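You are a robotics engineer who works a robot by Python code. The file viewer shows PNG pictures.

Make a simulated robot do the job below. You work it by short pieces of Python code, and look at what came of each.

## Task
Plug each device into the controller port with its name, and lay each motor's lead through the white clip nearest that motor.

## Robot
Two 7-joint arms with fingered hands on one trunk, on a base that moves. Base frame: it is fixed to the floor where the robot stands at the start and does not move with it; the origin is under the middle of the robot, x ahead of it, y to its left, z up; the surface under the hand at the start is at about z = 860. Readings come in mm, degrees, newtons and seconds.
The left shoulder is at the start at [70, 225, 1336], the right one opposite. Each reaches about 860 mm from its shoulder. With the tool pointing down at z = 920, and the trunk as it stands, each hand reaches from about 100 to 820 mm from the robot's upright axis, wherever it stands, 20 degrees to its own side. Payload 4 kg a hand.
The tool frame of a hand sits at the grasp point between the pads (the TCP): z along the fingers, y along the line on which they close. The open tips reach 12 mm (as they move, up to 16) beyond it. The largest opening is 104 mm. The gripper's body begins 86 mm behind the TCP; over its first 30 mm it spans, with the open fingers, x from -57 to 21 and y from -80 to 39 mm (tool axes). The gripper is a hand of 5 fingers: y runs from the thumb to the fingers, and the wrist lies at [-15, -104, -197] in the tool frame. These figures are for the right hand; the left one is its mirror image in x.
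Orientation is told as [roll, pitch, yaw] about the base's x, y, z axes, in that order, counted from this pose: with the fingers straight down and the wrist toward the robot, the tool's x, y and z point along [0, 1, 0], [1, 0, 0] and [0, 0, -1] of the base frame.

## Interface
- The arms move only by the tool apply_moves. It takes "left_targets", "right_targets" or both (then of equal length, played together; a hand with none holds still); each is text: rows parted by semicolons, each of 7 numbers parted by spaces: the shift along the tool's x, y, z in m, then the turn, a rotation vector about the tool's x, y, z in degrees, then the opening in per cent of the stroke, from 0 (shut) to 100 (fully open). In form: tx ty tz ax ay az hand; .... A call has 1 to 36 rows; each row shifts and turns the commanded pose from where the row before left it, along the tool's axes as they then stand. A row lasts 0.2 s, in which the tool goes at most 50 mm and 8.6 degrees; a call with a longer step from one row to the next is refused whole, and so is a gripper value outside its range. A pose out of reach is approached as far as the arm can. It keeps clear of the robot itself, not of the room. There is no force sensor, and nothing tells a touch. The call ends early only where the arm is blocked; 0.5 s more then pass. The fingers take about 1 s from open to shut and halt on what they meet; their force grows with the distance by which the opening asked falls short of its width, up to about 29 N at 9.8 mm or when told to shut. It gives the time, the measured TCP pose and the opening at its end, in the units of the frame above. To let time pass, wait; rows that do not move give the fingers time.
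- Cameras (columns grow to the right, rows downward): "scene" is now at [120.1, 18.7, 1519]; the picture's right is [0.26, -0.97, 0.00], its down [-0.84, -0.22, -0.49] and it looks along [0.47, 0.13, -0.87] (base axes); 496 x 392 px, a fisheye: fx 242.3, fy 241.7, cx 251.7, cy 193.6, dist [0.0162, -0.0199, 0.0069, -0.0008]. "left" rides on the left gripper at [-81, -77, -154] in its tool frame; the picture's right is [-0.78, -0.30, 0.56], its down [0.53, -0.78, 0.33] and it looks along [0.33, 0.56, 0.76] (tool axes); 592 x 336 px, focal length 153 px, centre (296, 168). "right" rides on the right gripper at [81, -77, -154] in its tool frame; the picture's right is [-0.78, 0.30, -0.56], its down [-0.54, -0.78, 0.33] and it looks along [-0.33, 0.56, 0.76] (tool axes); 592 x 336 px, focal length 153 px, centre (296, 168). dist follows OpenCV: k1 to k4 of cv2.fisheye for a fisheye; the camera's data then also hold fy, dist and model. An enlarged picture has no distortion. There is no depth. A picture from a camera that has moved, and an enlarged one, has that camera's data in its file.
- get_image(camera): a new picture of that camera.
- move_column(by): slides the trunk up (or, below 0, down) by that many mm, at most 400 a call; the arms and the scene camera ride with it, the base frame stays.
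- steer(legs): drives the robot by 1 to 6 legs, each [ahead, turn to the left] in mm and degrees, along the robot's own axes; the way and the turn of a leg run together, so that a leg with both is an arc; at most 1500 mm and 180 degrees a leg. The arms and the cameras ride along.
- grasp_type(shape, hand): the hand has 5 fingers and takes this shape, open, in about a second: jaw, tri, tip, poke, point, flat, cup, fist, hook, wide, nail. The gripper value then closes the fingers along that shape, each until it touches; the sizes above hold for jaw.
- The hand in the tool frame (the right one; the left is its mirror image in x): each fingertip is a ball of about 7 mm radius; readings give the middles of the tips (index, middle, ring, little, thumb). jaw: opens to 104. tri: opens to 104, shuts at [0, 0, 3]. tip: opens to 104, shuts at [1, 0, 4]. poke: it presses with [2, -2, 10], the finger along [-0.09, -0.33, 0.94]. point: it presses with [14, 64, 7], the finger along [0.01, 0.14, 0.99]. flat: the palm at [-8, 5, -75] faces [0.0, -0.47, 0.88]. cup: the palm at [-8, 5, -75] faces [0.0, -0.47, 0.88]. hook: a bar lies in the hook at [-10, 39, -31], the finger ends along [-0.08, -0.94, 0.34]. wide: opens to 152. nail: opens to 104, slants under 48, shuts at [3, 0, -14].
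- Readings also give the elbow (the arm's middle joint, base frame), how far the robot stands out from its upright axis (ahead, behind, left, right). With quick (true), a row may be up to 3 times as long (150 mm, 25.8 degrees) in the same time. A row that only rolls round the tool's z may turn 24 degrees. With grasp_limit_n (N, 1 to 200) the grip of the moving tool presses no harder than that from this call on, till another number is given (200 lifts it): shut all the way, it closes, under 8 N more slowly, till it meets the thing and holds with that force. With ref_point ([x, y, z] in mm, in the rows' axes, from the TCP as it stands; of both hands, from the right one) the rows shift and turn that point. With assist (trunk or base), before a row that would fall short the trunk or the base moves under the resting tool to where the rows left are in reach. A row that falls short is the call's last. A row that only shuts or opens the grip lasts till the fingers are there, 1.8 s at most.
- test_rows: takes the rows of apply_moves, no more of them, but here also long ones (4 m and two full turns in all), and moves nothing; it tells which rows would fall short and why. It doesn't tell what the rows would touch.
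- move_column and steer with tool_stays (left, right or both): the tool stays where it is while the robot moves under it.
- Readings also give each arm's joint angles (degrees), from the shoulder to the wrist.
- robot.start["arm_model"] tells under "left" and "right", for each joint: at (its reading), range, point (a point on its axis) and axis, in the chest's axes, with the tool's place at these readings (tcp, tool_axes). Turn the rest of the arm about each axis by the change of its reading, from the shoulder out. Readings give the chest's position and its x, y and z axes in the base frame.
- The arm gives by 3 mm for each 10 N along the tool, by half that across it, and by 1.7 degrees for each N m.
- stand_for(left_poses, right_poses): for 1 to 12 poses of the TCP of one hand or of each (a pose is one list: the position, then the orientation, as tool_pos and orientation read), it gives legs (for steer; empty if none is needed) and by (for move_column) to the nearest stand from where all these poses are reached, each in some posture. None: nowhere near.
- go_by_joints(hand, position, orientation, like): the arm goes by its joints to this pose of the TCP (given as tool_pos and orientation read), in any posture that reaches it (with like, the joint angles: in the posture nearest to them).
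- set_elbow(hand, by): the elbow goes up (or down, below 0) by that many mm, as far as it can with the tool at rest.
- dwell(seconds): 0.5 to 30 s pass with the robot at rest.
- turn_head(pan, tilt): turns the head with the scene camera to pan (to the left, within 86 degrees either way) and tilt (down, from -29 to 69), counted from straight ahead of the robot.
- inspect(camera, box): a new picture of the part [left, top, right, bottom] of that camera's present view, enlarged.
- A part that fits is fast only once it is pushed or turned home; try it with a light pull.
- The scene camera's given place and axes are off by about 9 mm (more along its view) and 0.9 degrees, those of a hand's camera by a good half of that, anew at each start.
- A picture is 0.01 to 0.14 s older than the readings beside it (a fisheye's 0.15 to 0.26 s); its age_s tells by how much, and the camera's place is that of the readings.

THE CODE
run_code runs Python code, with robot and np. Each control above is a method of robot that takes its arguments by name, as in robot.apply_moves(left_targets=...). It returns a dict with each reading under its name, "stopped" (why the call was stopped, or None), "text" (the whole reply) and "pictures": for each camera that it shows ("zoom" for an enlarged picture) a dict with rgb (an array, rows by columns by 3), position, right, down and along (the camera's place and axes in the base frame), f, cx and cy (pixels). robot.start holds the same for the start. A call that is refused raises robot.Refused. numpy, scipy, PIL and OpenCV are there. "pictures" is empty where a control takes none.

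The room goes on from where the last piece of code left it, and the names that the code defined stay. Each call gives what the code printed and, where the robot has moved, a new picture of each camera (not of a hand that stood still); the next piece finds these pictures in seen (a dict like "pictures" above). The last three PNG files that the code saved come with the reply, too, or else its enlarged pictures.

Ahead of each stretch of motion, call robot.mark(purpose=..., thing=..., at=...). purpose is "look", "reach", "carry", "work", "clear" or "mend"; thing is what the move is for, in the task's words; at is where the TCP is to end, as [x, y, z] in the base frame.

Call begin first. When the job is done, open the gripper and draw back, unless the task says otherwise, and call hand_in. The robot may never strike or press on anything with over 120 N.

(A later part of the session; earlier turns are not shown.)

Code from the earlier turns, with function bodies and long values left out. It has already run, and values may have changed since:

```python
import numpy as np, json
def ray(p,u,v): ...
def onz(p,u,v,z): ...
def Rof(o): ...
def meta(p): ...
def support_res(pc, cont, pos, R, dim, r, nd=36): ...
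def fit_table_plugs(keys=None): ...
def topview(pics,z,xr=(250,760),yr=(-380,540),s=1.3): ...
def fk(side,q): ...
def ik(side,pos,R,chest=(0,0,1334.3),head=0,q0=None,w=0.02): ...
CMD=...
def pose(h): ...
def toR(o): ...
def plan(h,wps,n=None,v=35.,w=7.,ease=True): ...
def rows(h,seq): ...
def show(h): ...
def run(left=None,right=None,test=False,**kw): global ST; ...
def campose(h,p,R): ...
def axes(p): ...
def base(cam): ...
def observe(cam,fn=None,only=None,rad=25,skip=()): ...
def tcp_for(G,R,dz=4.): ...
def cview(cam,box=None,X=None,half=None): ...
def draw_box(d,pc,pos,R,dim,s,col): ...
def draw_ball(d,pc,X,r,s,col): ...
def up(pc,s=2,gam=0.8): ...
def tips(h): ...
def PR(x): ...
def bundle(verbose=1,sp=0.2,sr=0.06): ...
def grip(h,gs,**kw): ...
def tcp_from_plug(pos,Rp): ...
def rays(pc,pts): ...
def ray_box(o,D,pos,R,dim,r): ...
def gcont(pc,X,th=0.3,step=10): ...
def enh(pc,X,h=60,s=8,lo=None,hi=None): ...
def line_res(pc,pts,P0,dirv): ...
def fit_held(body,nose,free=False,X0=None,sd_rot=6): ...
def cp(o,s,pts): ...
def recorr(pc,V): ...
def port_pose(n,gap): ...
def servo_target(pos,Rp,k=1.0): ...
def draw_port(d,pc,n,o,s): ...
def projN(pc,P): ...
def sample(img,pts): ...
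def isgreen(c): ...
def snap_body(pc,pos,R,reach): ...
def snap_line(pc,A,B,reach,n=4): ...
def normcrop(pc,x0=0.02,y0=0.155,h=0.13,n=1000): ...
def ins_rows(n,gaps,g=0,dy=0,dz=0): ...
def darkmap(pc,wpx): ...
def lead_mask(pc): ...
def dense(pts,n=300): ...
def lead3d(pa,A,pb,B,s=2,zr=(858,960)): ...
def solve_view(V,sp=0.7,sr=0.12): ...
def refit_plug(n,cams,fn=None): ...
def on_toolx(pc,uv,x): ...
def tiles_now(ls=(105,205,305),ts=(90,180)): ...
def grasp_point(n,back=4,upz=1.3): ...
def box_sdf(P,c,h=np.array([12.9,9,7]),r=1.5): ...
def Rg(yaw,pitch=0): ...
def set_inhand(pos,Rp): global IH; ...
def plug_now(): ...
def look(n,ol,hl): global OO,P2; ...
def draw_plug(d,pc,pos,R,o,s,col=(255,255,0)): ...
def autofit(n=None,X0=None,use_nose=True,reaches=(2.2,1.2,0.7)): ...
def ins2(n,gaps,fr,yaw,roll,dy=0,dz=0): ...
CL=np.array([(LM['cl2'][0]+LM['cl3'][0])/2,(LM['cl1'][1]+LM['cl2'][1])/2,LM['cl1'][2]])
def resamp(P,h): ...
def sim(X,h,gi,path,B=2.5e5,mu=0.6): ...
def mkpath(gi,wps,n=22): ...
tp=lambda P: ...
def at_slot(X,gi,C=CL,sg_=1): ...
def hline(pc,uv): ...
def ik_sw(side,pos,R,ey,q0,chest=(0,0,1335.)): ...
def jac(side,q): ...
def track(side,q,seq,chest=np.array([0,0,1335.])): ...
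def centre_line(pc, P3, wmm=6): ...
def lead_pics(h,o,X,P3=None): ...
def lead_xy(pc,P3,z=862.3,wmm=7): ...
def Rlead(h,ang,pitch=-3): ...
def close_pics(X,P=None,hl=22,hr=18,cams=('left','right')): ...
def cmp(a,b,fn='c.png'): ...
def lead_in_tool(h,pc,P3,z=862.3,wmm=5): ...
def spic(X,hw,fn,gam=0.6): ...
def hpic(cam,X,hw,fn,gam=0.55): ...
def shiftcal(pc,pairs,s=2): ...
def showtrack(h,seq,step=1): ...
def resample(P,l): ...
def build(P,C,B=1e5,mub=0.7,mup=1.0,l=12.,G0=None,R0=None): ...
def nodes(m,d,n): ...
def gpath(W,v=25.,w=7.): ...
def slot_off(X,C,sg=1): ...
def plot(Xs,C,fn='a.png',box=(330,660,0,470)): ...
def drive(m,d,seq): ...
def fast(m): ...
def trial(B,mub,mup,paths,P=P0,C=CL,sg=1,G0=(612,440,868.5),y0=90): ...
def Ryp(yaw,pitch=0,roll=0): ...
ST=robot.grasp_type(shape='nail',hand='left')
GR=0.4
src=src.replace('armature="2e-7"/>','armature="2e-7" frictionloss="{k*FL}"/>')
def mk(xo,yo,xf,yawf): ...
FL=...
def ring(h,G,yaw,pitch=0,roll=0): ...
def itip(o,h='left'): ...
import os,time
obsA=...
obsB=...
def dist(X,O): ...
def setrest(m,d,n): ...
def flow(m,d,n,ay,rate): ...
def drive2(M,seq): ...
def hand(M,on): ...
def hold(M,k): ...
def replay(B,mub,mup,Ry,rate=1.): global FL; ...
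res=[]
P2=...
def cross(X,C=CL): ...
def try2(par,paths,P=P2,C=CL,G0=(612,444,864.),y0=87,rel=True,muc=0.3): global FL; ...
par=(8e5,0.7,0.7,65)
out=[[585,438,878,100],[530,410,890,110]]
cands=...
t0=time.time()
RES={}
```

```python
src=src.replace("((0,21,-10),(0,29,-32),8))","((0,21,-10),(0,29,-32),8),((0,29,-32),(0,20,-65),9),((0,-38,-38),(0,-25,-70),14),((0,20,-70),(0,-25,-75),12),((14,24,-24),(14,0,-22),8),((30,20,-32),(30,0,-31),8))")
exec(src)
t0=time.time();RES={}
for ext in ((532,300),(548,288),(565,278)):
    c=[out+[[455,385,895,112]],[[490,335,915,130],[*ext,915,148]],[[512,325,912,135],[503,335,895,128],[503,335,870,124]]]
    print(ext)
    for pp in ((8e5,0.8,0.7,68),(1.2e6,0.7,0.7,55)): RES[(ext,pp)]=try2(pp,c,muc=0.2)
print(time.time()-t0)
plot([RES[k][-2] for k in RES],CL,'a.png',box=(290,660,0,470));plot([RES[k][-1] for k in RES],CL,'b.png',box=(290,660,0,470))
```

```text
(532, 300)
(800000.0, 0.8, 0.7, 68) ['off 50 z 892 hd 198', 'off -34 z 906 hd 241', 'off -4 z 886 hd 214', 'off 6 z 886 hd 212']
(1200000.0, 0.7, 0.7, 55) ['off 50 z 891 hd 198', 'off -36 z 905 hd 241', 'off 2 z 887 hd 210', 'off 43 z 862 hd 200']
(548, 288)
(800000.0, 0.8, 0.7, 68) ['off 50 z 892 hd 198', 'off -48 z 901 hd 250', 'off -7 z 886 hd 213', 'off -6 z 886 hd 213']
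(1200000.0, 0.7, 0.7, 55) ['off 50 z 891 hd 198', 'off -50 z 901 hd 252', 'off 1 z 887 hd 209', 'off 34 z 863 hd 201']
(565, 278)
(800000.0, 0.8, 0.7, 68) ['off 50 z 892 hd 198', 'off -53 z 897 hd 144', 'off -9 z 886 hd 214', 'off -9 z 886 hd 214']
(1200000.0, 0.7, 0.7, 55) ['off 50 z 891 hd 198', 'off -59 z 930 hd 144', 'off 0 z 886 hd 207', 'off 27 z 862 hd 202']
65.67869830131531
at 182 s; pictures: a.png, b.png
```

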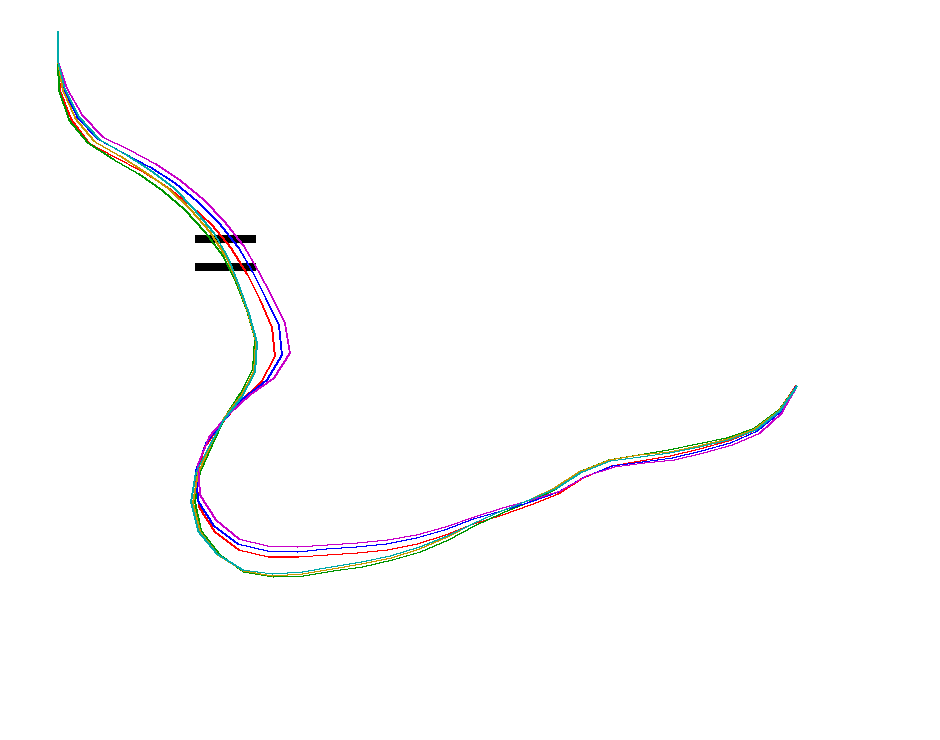

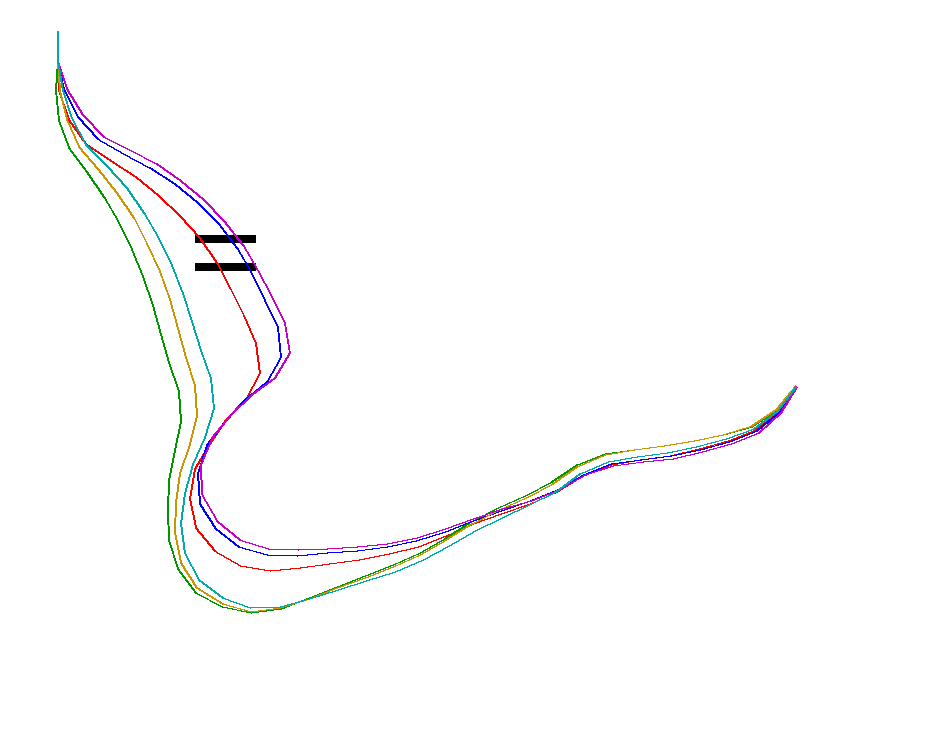

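```python
wps=[ring('left',(585,439,881),95,1),ring('left',(530,414,900),106,3),ring('left',(455,385,898),112,5),ring('left',(488,333,915),120,8),ring('left',(570,272,915),130,9)]
seqL=[(a,b,GR) for a,b,c in plan('left',wps,v=21,w=6)]
print(len(seqL));showtrack('left',seqL,3)
r_=robot.test_rows(left_targets=rows('left',seqL));print(r_['text'][:300])
if 'every row is in reach' in r_['text']:
    robot.mark(purpose="carry",thing="RAIL motor's lead, bent past the left white clip to take out its spring",at=[float(x) for x in seqL[-1][0]])
    run(left=seqL,grasp_limit_n=2)
    V=close_pics(np.array([550,330,890.]),hl=85,hr=70)
```

```text
22
0 [601. 444. 860.] [ 37.  13.  -2.  50. -25. -84.  85.] el [ 279.  299. 1090.] wr [ 585.  341. 1058.]
3 [566. 435. 875.] [ 32.  12.   1.  62. -26. -94.  88.] el [ 256.  295. 1071.] wr [ 564.  335. 1075.]
6 [523. 413. 888.] [  26.   10.    4.   74.  -27. -105.   92.] el [ 229.  283. 1051.] wr [ 535.  319. 1090.]
9 [462. 394. 886.] [  16.    8.    6.   90.  -28. -111.   93.] el [ 176.  272. 1026.] wr [ 478.  306. 1091.]
12 [463. 359. 895.] [  17.    4.    6.   91.  -30. -116.   98.] el [ 185.  248. 1026.] wr [ 485.  279. 1102.]
15 [498. 316. 903.] [  24.   -1.    5.   83.  -32. -118.  106.] el [ 224.  219. 1043.] wr [ 525.  244. 1113.]
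18 [534. 287. 903.] [  32.   -5.    6.   71.  -34. -116.  114.] el [ 260.  200. 1066.] wr [ 566.  219. 1114.]
21 [567. 269. 903.] [  39.   -6.    7.   59.  -34. -113.  120.] el [ 292.  191. 1093.] wr [ 602.  204. 1114.]
every row is in reach
left fingertips at the last pose, as now bent (base frame): [[565.0, 277.0, 914.0], [558.0, 267.0, 952.0], [546.0, 255.0, 961.0], [537.0, 248.0, 966.0], [571.0, 268.0, 917.0]]
t 186.4 stopped None chest [1.2, -0.5, 1334.6]
left pos [568.6 270.  900.3] ori [0.3, 8.7, 130.2] open 0.0 err [ 1.9  1.1 -2.6] [0.04 0.42 0.15] q [39.4, -4.2, 3.6, 57.9, -29.1, -114.2, 122.6] tips [-3.9, 5.6, -14.2] [-2.2, -5.4, -15.1]
at 186 s; pictures: scene, left, a.png, b.png
```

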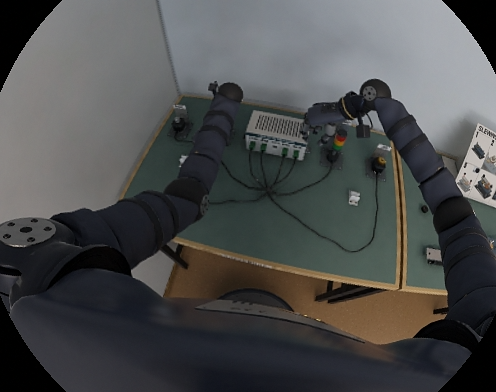

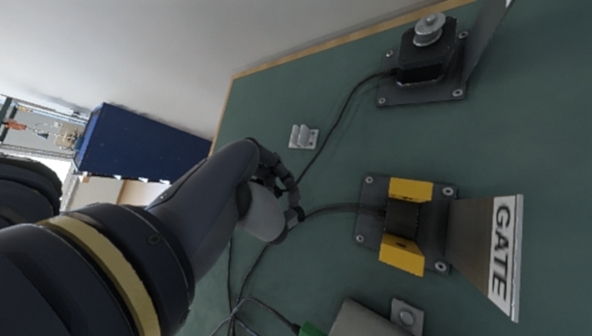

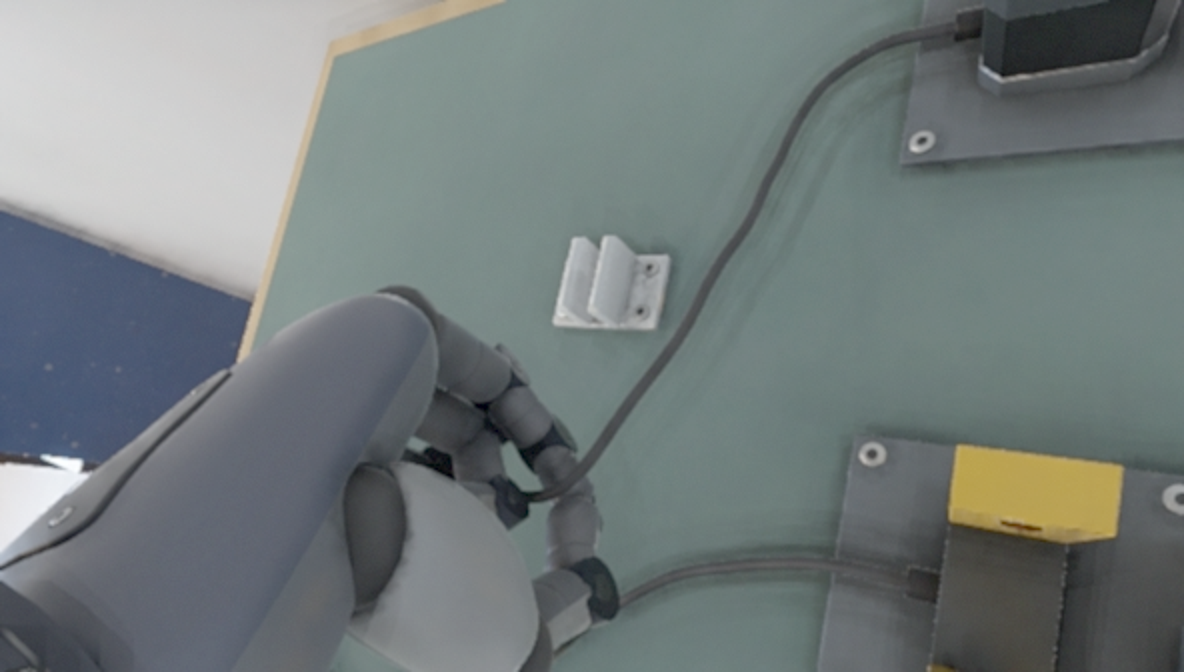

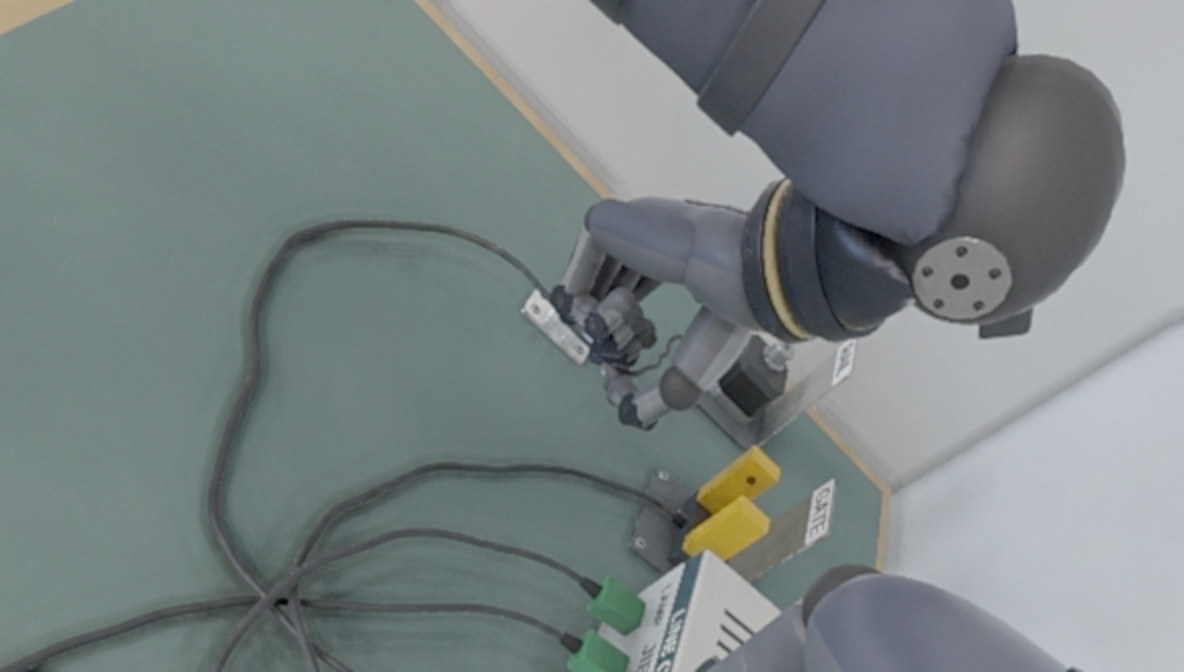

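```python
wps=[ring('left',(525,313,913),127,8),ring('left',(503,335,895),124,6)]
seqL=[(a,b,GR) for a,b,c in plan('left',wps,v=18,w=6)]
robot.mark(purpose="carry",thing="RAIL motor's lead onto the left white clip",at=[float(x) for x in seqL[-1][0]])
run(left=seqL,grasp_limit_n=2)
V=close_pics(np.array([533,357,885.]),hl=60,hr=50)
```

```text
t 188.3 stopped None chest [0.7, -0.1, 1334.5]
left pos [499.2 333.7 881.4] ori [0.3, 6.0, 124.0] open 0.0 err [ 0.2  0.8 -1.5] [-0.17  0.25 -0.03] q [25.1, -0.9, 7.1, 76.8, -33.9, -114.1, 107.6] tips [-3.9, 5.6, -14.2] [-2.2, -5.4, -15.1]
at 188 s; pictures: scene, left, a.png, b.png
```

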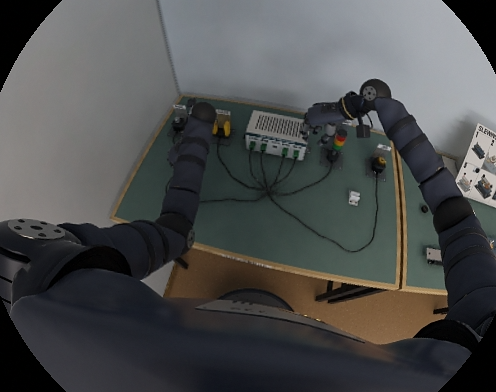

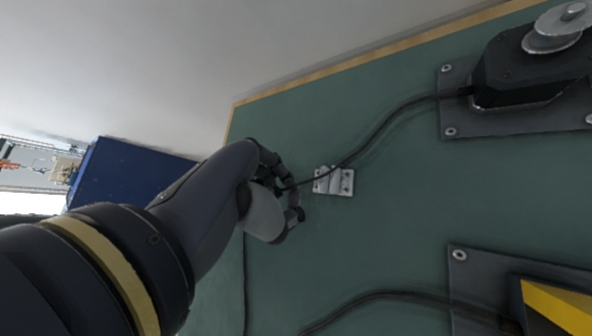

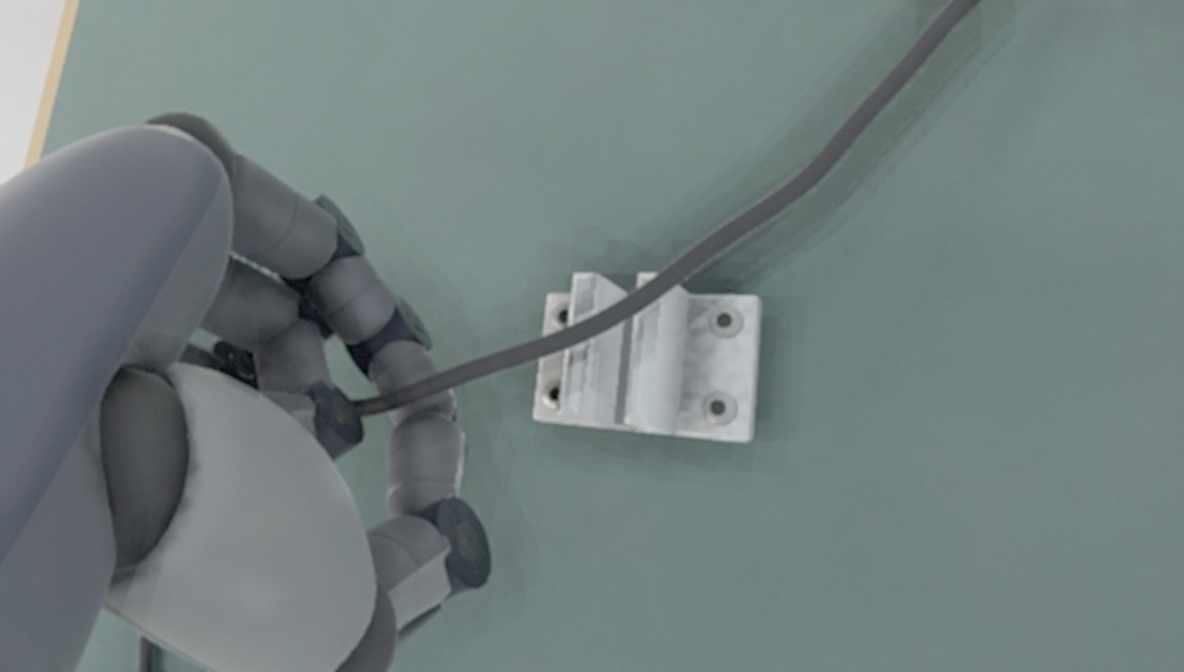

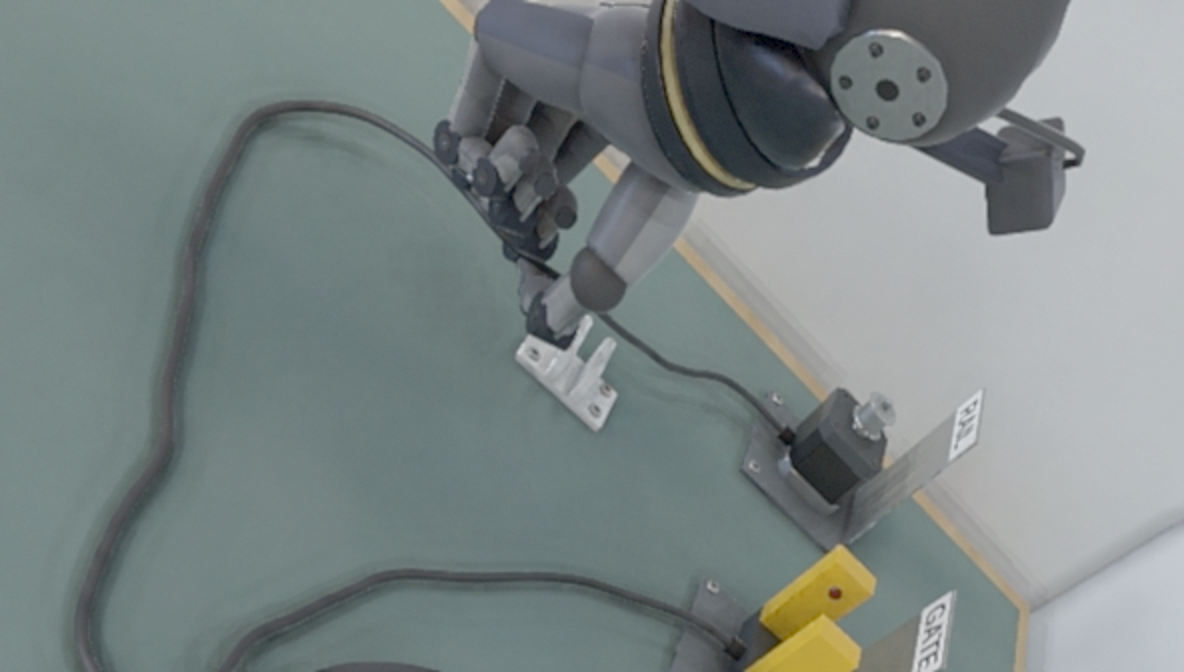

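```python
pl=shiftcal(V['left'],[('cl4',(724,320)),('cl3',(718,408)),('cl2',(553,395))])
pr=shiftcal(V['right'],[('cl4',(607,390)),('cl3',(595,410)),('cl2',(535,354)),('r1',(777,398)),('r2',(754,466))])
A=[(963,3),(900,76),(850,133),(810,177),(760,213),(700,256),(660,285),(620,311),(580,332),(540,347),(480,367),(420,390),(360,409)]
B=[(780,428),(755,403),(735,384),(715,375),(690,372),(668,365),(645,349),(620,330),(597,314),(555,275),(520,250),(480,210),(440,162),(400,133),(350,112),(300,105),(265,112)]
L3=lead3d(pl,A,pr,B);print(L3.round(1))
print(np.array([onz(pr,b[0]/2,b[1]/2,862.3) for b in [(265,112),(240,140),(215,190),(195,250),(180,330),(168,400),(160,460),(125,515),(95,580)]]).round(0))
```

```text
shift [[3.0, 0.4], [3.3, 1.1], [0.8, 1.2]]
shift [[-1.5, 0.5], [-2.3, 0.4], [-1.9, 0.4], [-2.0, -0.2], [-2.0, -0.1]]
[[592.7 425.7 875.5   0.2]
 [583.  411.1 878.    0.1]
 [575.5 399.1 881.2   0.4]
 [569.6 389.8 884.2   0.2]
 [561.7 382.4 886.5   0.4]
 [552.5 373.1 890.5   0.3]
 [546.6 366.7 893.8   0.4]
 [540.3 361.2 896.    0.3]
 [533.5 356.6 897.5   0. ]
 [526.  353.3 898.2   0.3]
 [515.  348.4 900.8   0. ]
 [504.1 342.6 904.    0.1]
 [490.4 337.7 904.2   0.2]]
[[381. 350. 862.]
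 [382. 325. 862.]
 [389. 291. 862.]
 [398. 257. 862.]
 [411. 219. 862.]
 [423. 189. 862.]
 [433. 165. 862.]
 [435. 137. 862.]
 [441. 109. 862.]]
at 188 s; pictures: none, as the robot has not moved
```

```python
wps=[ring('left',(504,332.5,882),122,4),ring('left',(504.5,331.5,868.8),120,2)]
seqL=[(a,b,GR) for a,b,c in plan('left',wps,n=6)]
robot.mark(purpose="carry",thing="RAIL motor's lead onto the left white clip",at=[float(x) for x in seqL[-1][0]])
run(left=seqL,grasp_limit_n=2)
V=close_pics(np.array([520,345,880.]),hl=36,hr=24)
```

```text
t 189.8 stopped None chest [1.0, -0.2, 1334.5]
left pos [499.9 330.8 854.8] ori [0.4, 1.9, 120.2] open 0.0 err [ 0.   0.3 -1.9] [-0.11  0.4   0.19] q [24.9, -1.1, 4.3, 71.0, -35.8, -110.0, 108.9] tips [-3.9, 5.6, -14.2] [-2.2, -5.4, -15.1]
at 190 s; pictures: scene, left, a.png, b.png
```

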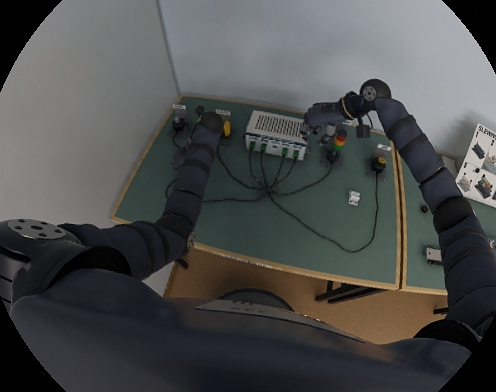

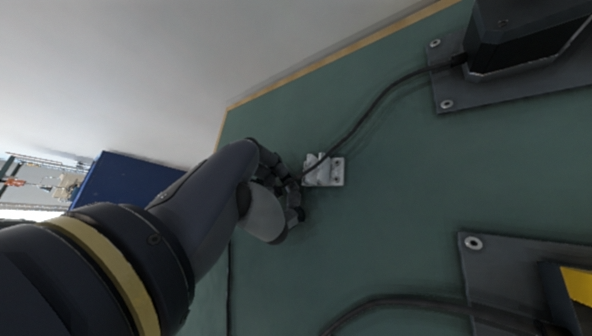

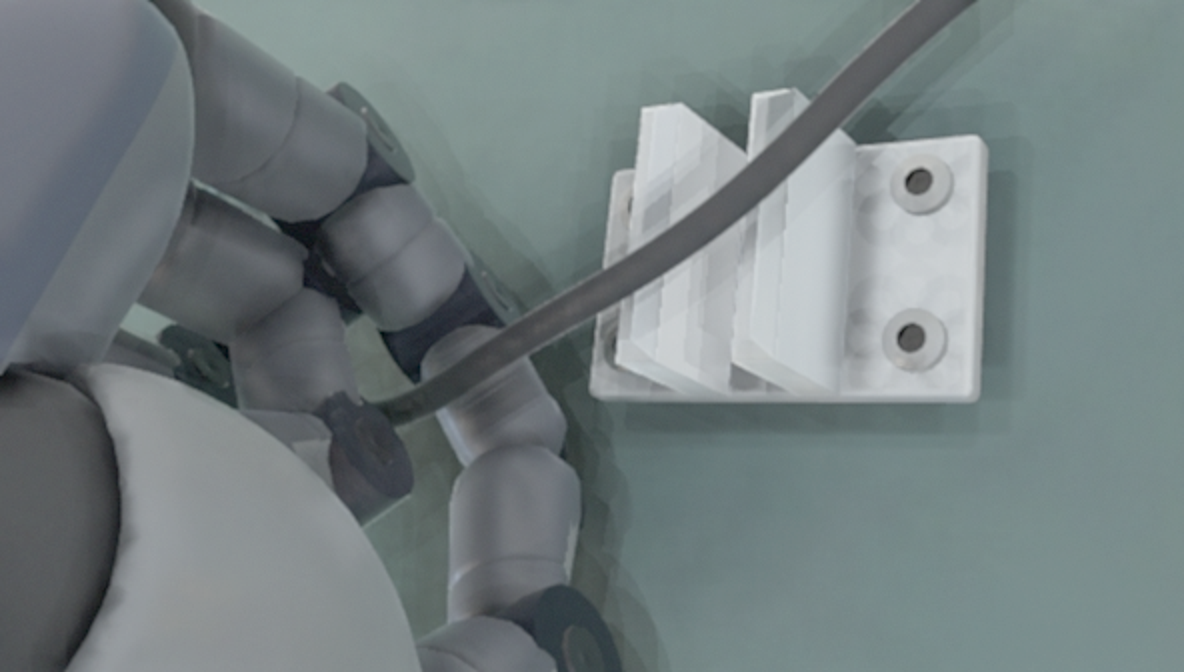

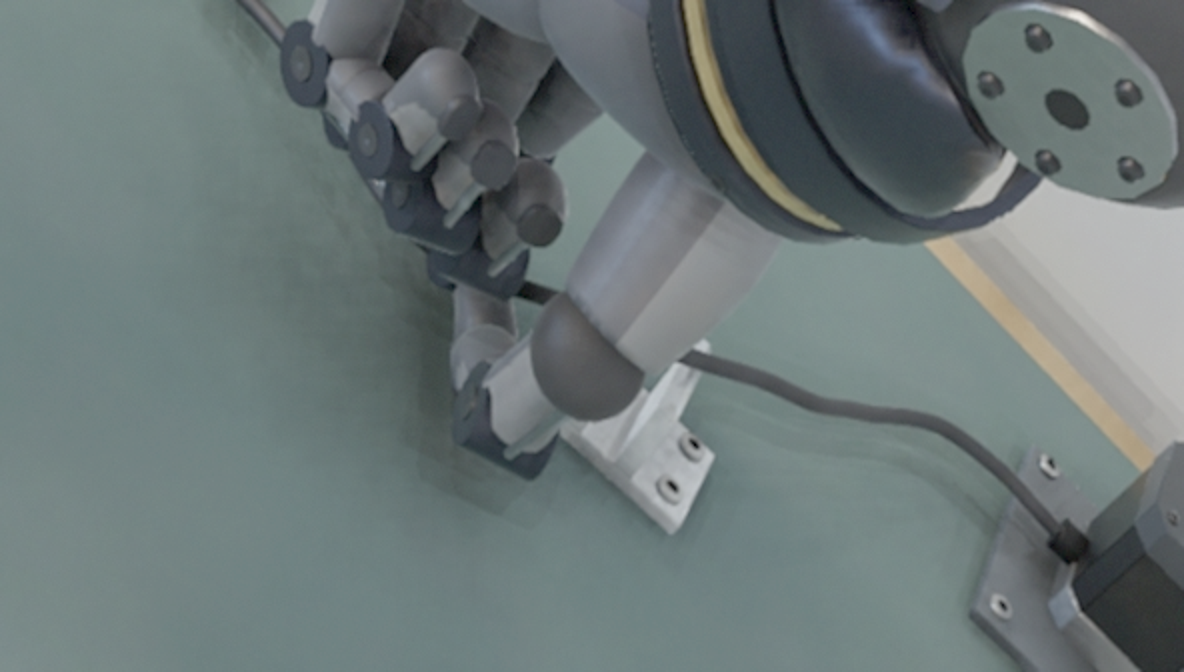

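```python
def ridge_pts(pc,uv,z=886.3): return np.array([onz(pc,a[0]/2,a[1]/2,z) for a in uv]).round(1)
pl=shiftcal(V['left'],[('cl4',(919,181)),('cl3',(910,339))])
print(ridge_pts(pl,[(800,135),(750,187),(700,227),(640,267),(560,315),(480,362)]))
box_ref=None
p,Rr,_=CMD['left']
robot.mark(purpose="clear",thing="RAIL motor's lead",at=[float(x) for x in p])
run(left=[(p,Rr,6.),(p,Rr,12.)],grasp_limit_n=20)
V=close_pics(np.array([520,345,880.]),hl=36,hr=24)
```

```text
shift [[2.9, -0.3], [1.9, 1.1]]
[[545.6 364.6 886.3]
 [540.3 359.4 886.3]
 [534.9 355.4 886.3]
 [528.  351.4 886.3]
 [518.4 346.4 886.3]
 [508.3 341.2 886.3]]
t 191.0 stopped None chest [0.9, -0.3, 1334.5]
left pos [499.9 330.5 855.1] ori [0.1, 1.7, 120.0] open 13.2 err [ 0.  -0.  -1.6] [ 0.21  0.24 -0.  ] q [24.9, -1.1, 4.2, 71.1, -35.9, -109.9, 108.8] tips [-2.8, 13.7, -13.2] [-2.3, -13.4, -15.0]
at 191 s; pictures: scene, left, a.png, b.png
```

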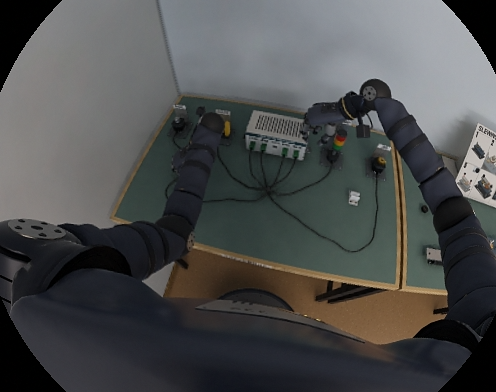

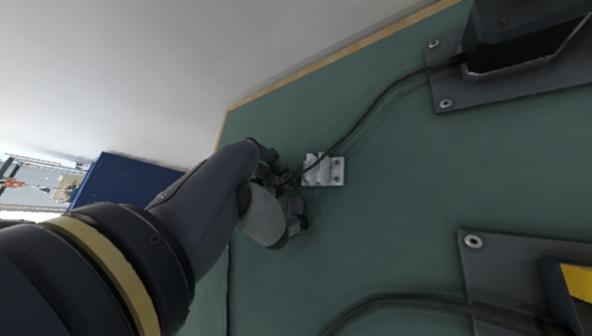

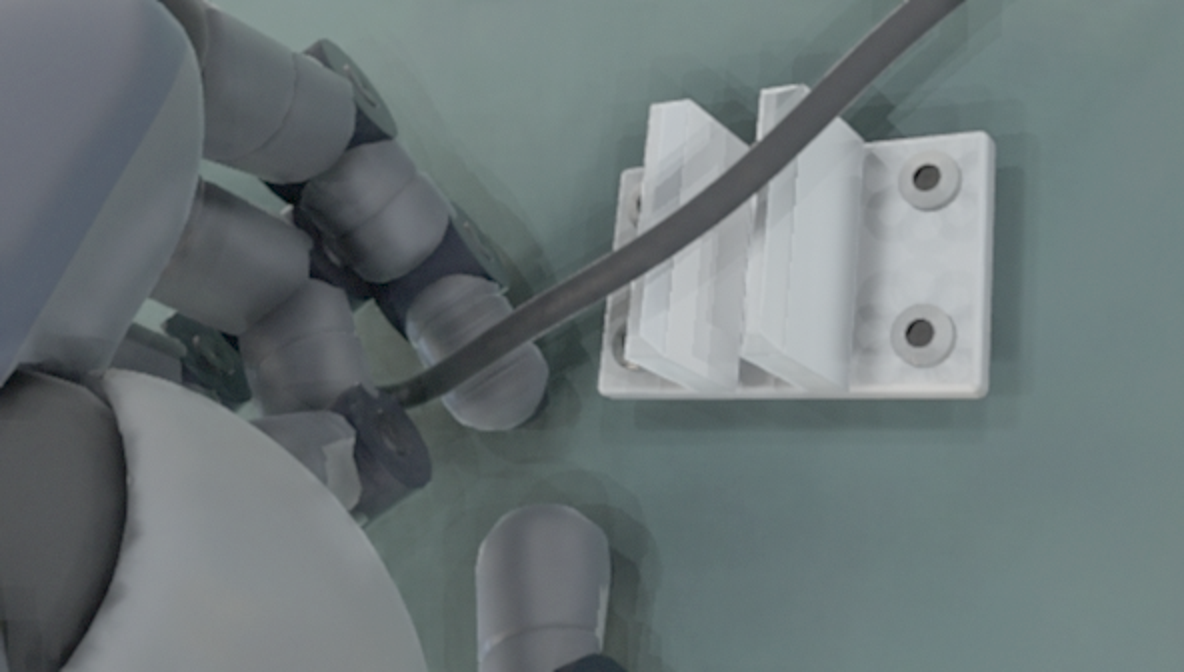

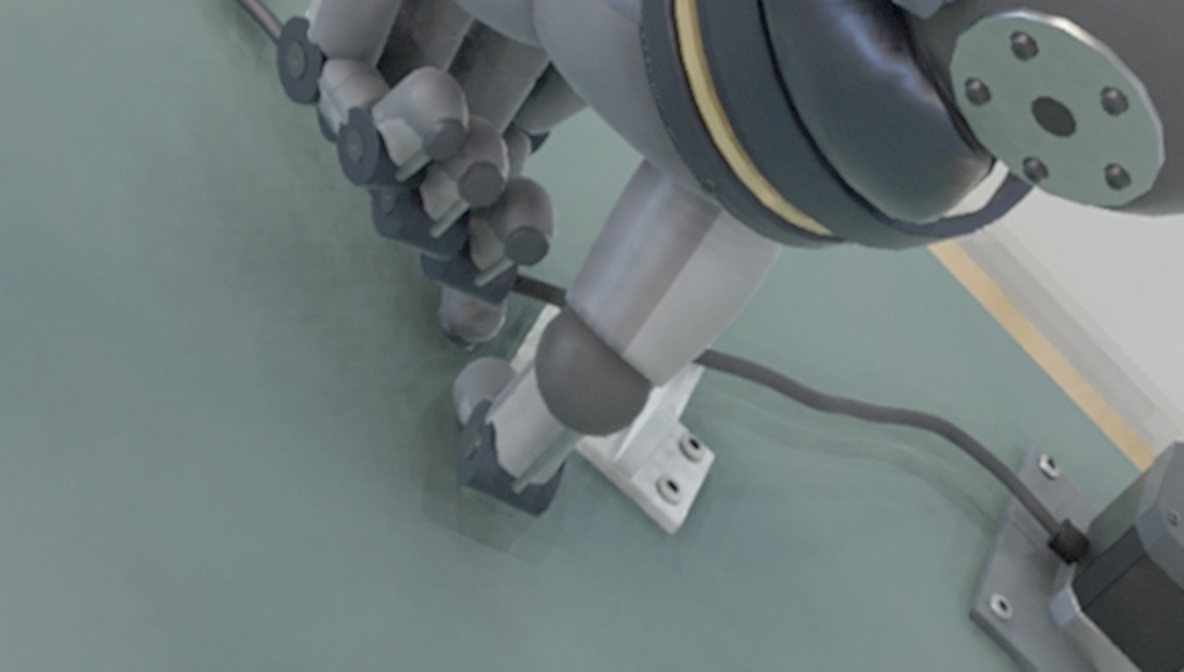

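```python
pl=shiftcal(V['left'],[('cl4',(927,178)),('cl3',(919,333))])
print(ridge_pts(pl,[(800,127),(750,177),(700,214),(640,254),(560,302),(480,352)]))
run(left=[(p,Rr,20.),(p,Rr,28.)],grasp_limit_n=20)
V=close_pics(np.array([520,345,880.]),hl=36,hr=24)
```

```text
shift [[3.4, -3.9], [3.0, -4.5]]
[[544.7 365.  886.3]
 [539.4 360.  886.3]
 [533.9 356.4 886.3]
 [527.1 352.4 886.3]
 [517.4 347.4 886.3]
 [507.3 341.9 886.3]]
t 192.0 stopped None chest [0.9, -0.3, 1334.5]
left pos [499.9 330.6 855.1] ori [0.1, 1.7, 120.0] open 29.1 err [ 0.   0.1 -1.6] [ 0.21  0.24 -0.  ] q [24.9, -1.1, 4.2, 71.1, -35.9, -109.9, 108.8] tips [-1.9, 21.2, -14.1] [-1.9, -21.6, -14.2]
at 192 s; pictures: scene, left, a.png, b.png
```

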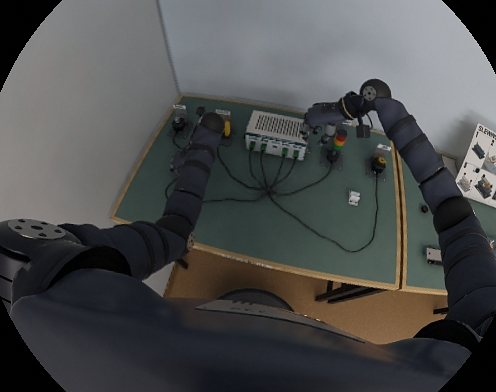

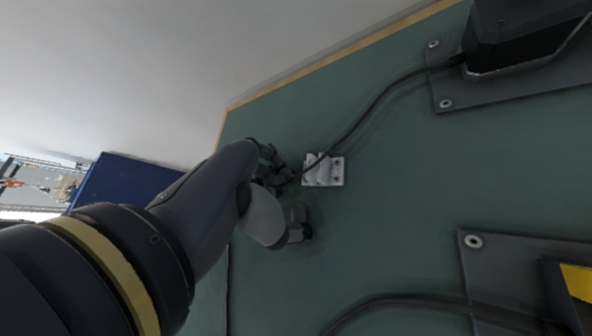

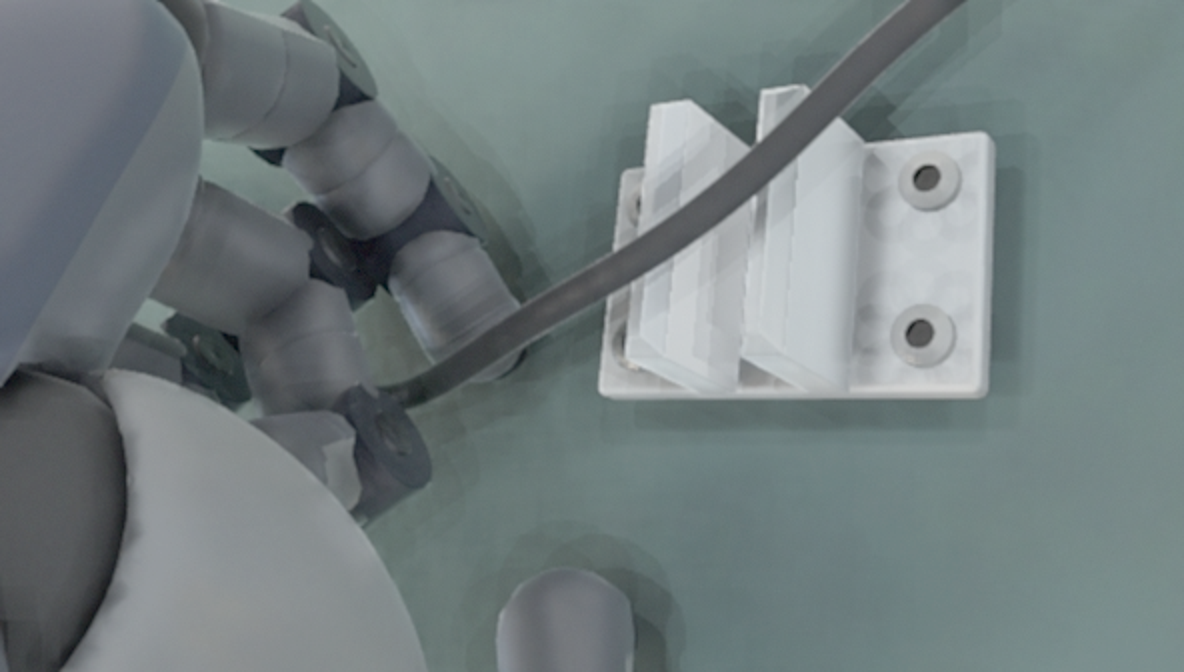

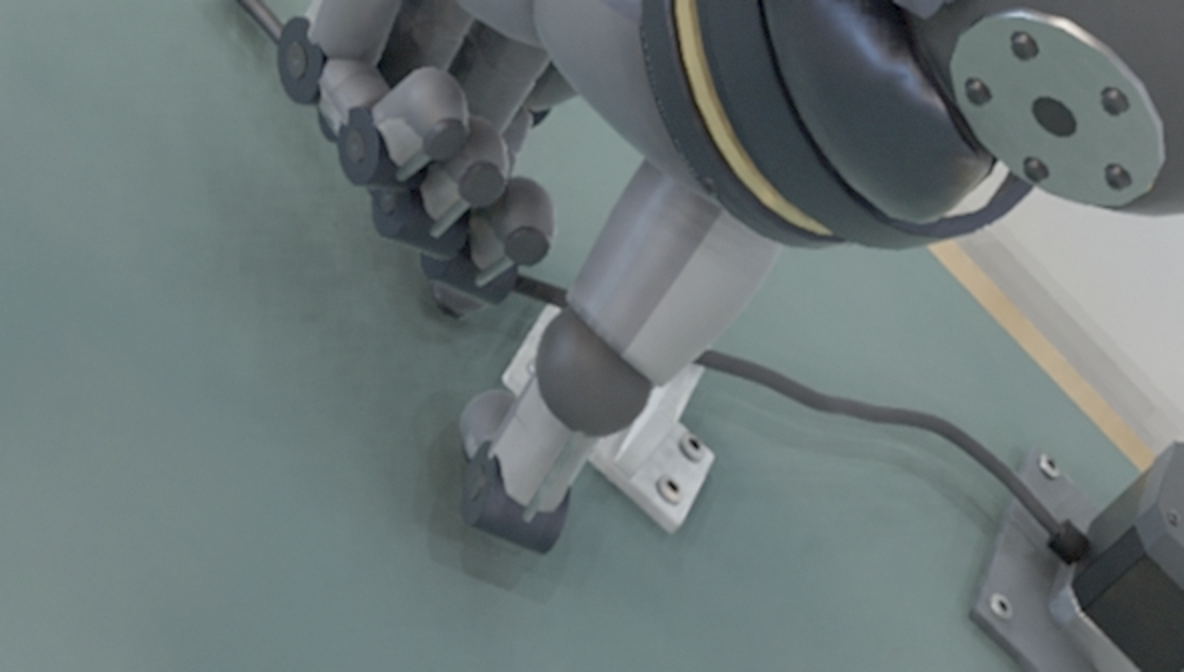

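```python
p,Rr,_=CMD['left']
wps=[(p+[-1,1.5,16],Rr,34.),(p+[0,4,42],Ryp(114,5),42.),((520,348,914),Ryp(68,2),62.),((533,363,908),Ryp(14),72.)]
CMDs=dict(CMD)
s1=plan('left',wps[:1],n=2,ease=False)
CMD['left']=list(s1[-1]); s2=plan('left',wps[1:],v=16,w=8.2,ease=False); CMD.update(CMDs)
seqL=s1+s2
print([(round(a[2]),round(c)) for a,b,c in seqL])
robot.mark(purpose="reach",thing="RAIL motor's lead on the left white clip",at=[533,363,908])
run(left=seqL,grasp_limit_n=20)
print(ST['left_elbow'])
V=close_pics(np.array([533,357,882.]),hl=45,hr=50)
```

```text
[(865, 31), (873, 34), (891, 39), (901, 43), (905, 47), (909, 50), (911, 54), (913, 57), (914, 61), (914, 63), (914, 64), (914, 66), (913, 67), (912, 69), (910, 70), (908, 72)]
t 195.8 stopped None chest [0.5, 0.5, 1336.5]
left pos [533.8 362.2 904.9] ori [0.0, 0.0, 13.9] open 73.2 err [ 0.8 -0.8 -3.1] [-0.  -0.  -0.1] q [6.8, 32.6, -6.9, 99.3, 17.8, -67.2, 26.7] tips [-0.2, 43.7, 3.8] [-0.2, -45.2, 3.3]
[123.5, 399.6, 1061.8]
at 196 s; pictures: scene, left, a.png, b.png
```

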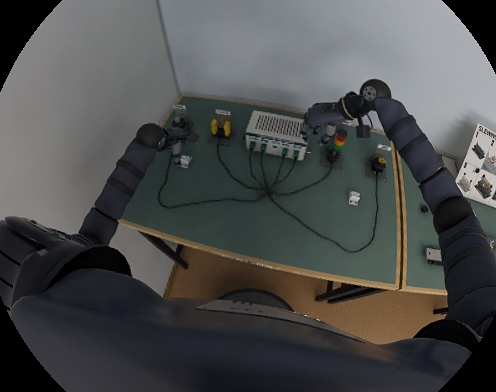

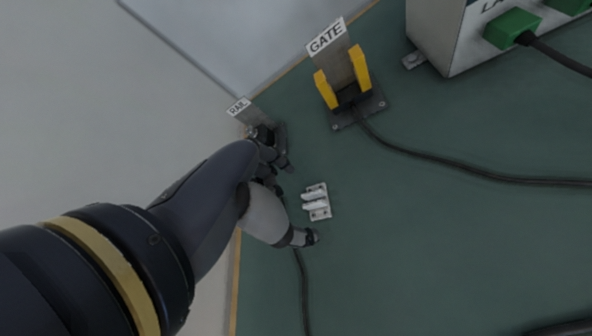

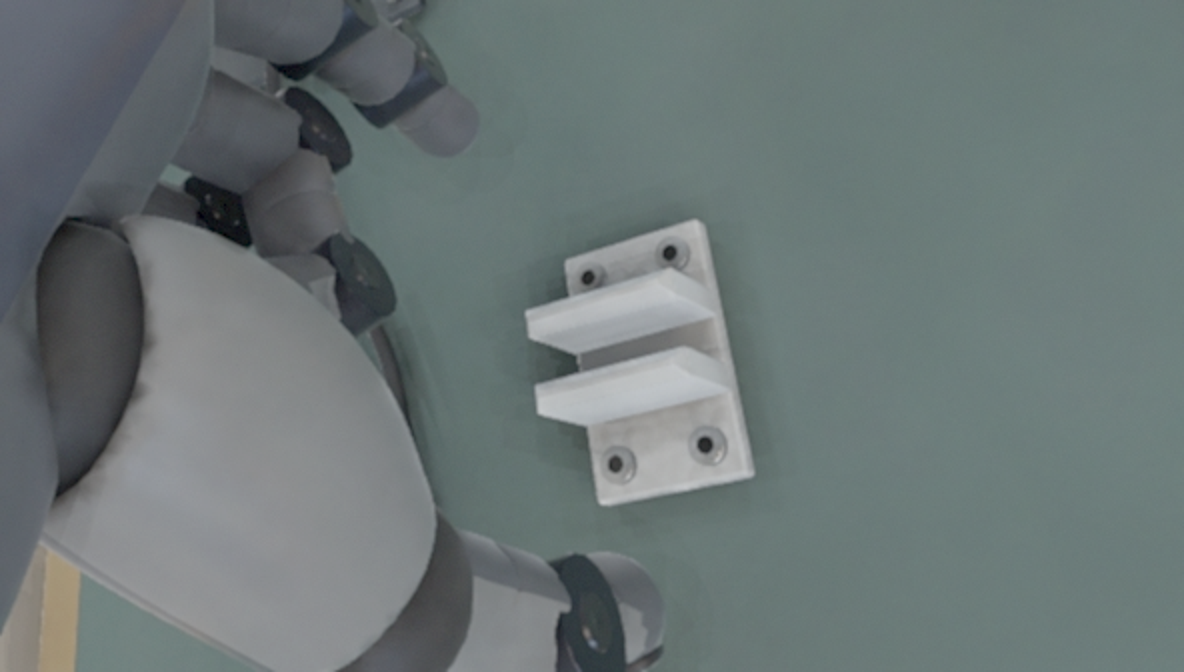

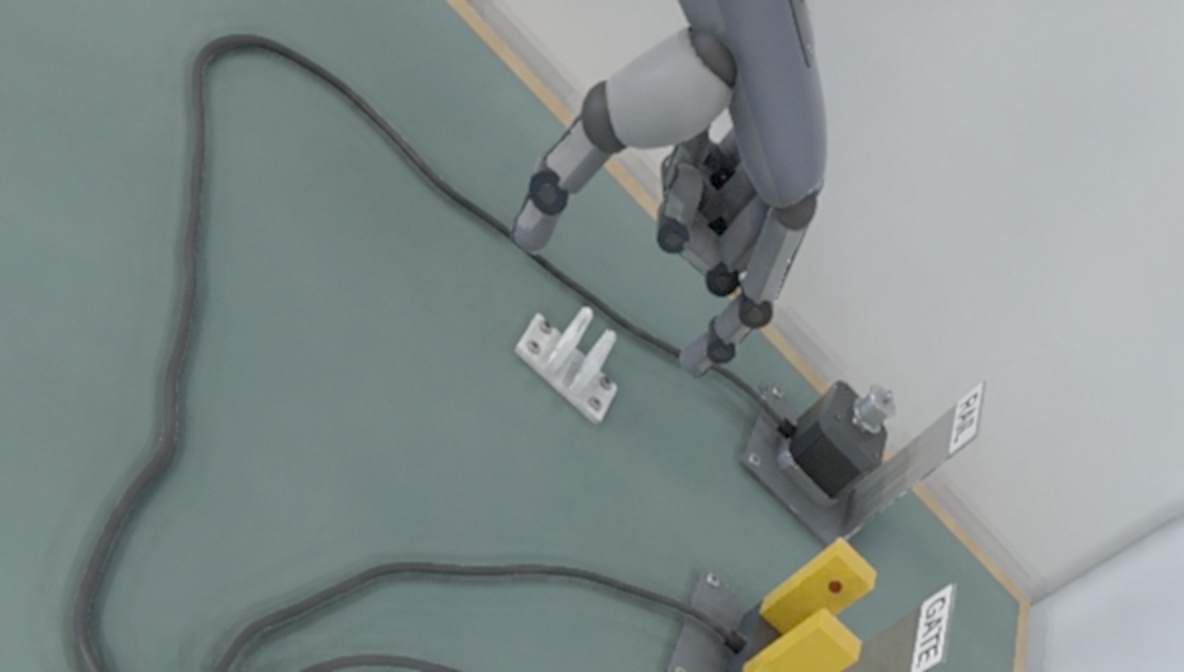

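```python
pr=shiftcal(V['right'],[('cl1',(547,328)),('cl2',(535,346)),('cl3',(595,403)),('cl4',(607,384)),('r1',(777,393)),('r2',(754,460))])
pT,RT=pose('left')
def ontool(pc,u,v,x=0.):
    o,d=ray(pc,u/2,v/2);o=RT.T@(o-pT);d=RT.T@d;return (o+d*(x-o[0])/d[0]).round(1)
for nme,(u,v,x) in dict(ttip=(530,236,0),tip_=(546,192,-8),tmcp=(597,118,-2),itip=(695,361,0),idip=(720,350,-7),ipip=(755,313,-8),imcp=(796,212,-6),mpip=(722,280,3),mdip=(672,237,3)).items(): print(nme,ontool(pr,u,v,x))
Bw=[(780,423),(750,392),(718,369),(678,353),(640,332),(600,305),(560,276),(535,256),(505,232),(470,207),(440,186),(400,145),(360,103),(320,72),(280,48),(245,41),(215,47),(200,68),(198,130),(195,200),(188,290),(176,370),(168,445),(150,480),(120,520),(95,575),(86,620)]
print(np.array([onz(pr,b[0]/2,b[1]/2,862.3) for b in Bw]).round(0).tolist())
```

```text
shift [[-1.9, 0.7], [-1.9, -0.2], [-2.4, 0.3], [-1.6, 0.9], [-2.1, 0.7], [-2.1, 0.3]]
ttip [  0.  -46.7   3.3]
tip_ [ -8.  -52.4 -20.3]
tmcp [ -2.  -49.8 -51.7]
itip [ 0.  43.3  2.8]
idip [ -7.   45.6 -12.8]
ipip [ -8.   45.6 -36.3]
imcp [ -6.   30.7 -76.7]
mpip [  3.   29.3 -32.5]
mdip [  3.    1.1 -32.9]
[[648.0, 462.0, 862.0], [624.0, 462.0, 862.0], [602.0, 455.0, 862.0], [578.0, 438.0, 862.0], [555.0, 426.0, 862.0], [531.0, 418.0, 862.0], [508.0, 412.0, 862.0], [494.0, 409.0, 862.0], [478.0, 406.0, 862.0], [460.0, 400.0, 862.0], [445.0, 396.0, 862.0], [424.0, 397.0, 862.0], [402.0, 399.0, 862.0], [384.0, 395.0, 862.0], [369.0, 387.0, 862.0], [360.0, 373.0, 862.0], [356.0, 356.0, 862.0], [358.0, 339.0, 862.0], [373.0, 309.0, 862.0], [388.0, 276.0, 862.0], [406.0, 235.0, 862.0], [420.0, 200.0, 862.0], [433.0, 170.0, 862.0], [435.0, 153.0, 862.0], [436.0, 132.0, 862.0], [441.0, 109.0, 862.0], [447.0, 93.0, 862.0]]
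at 196 s; pictures: none, as the robot has not moved
```

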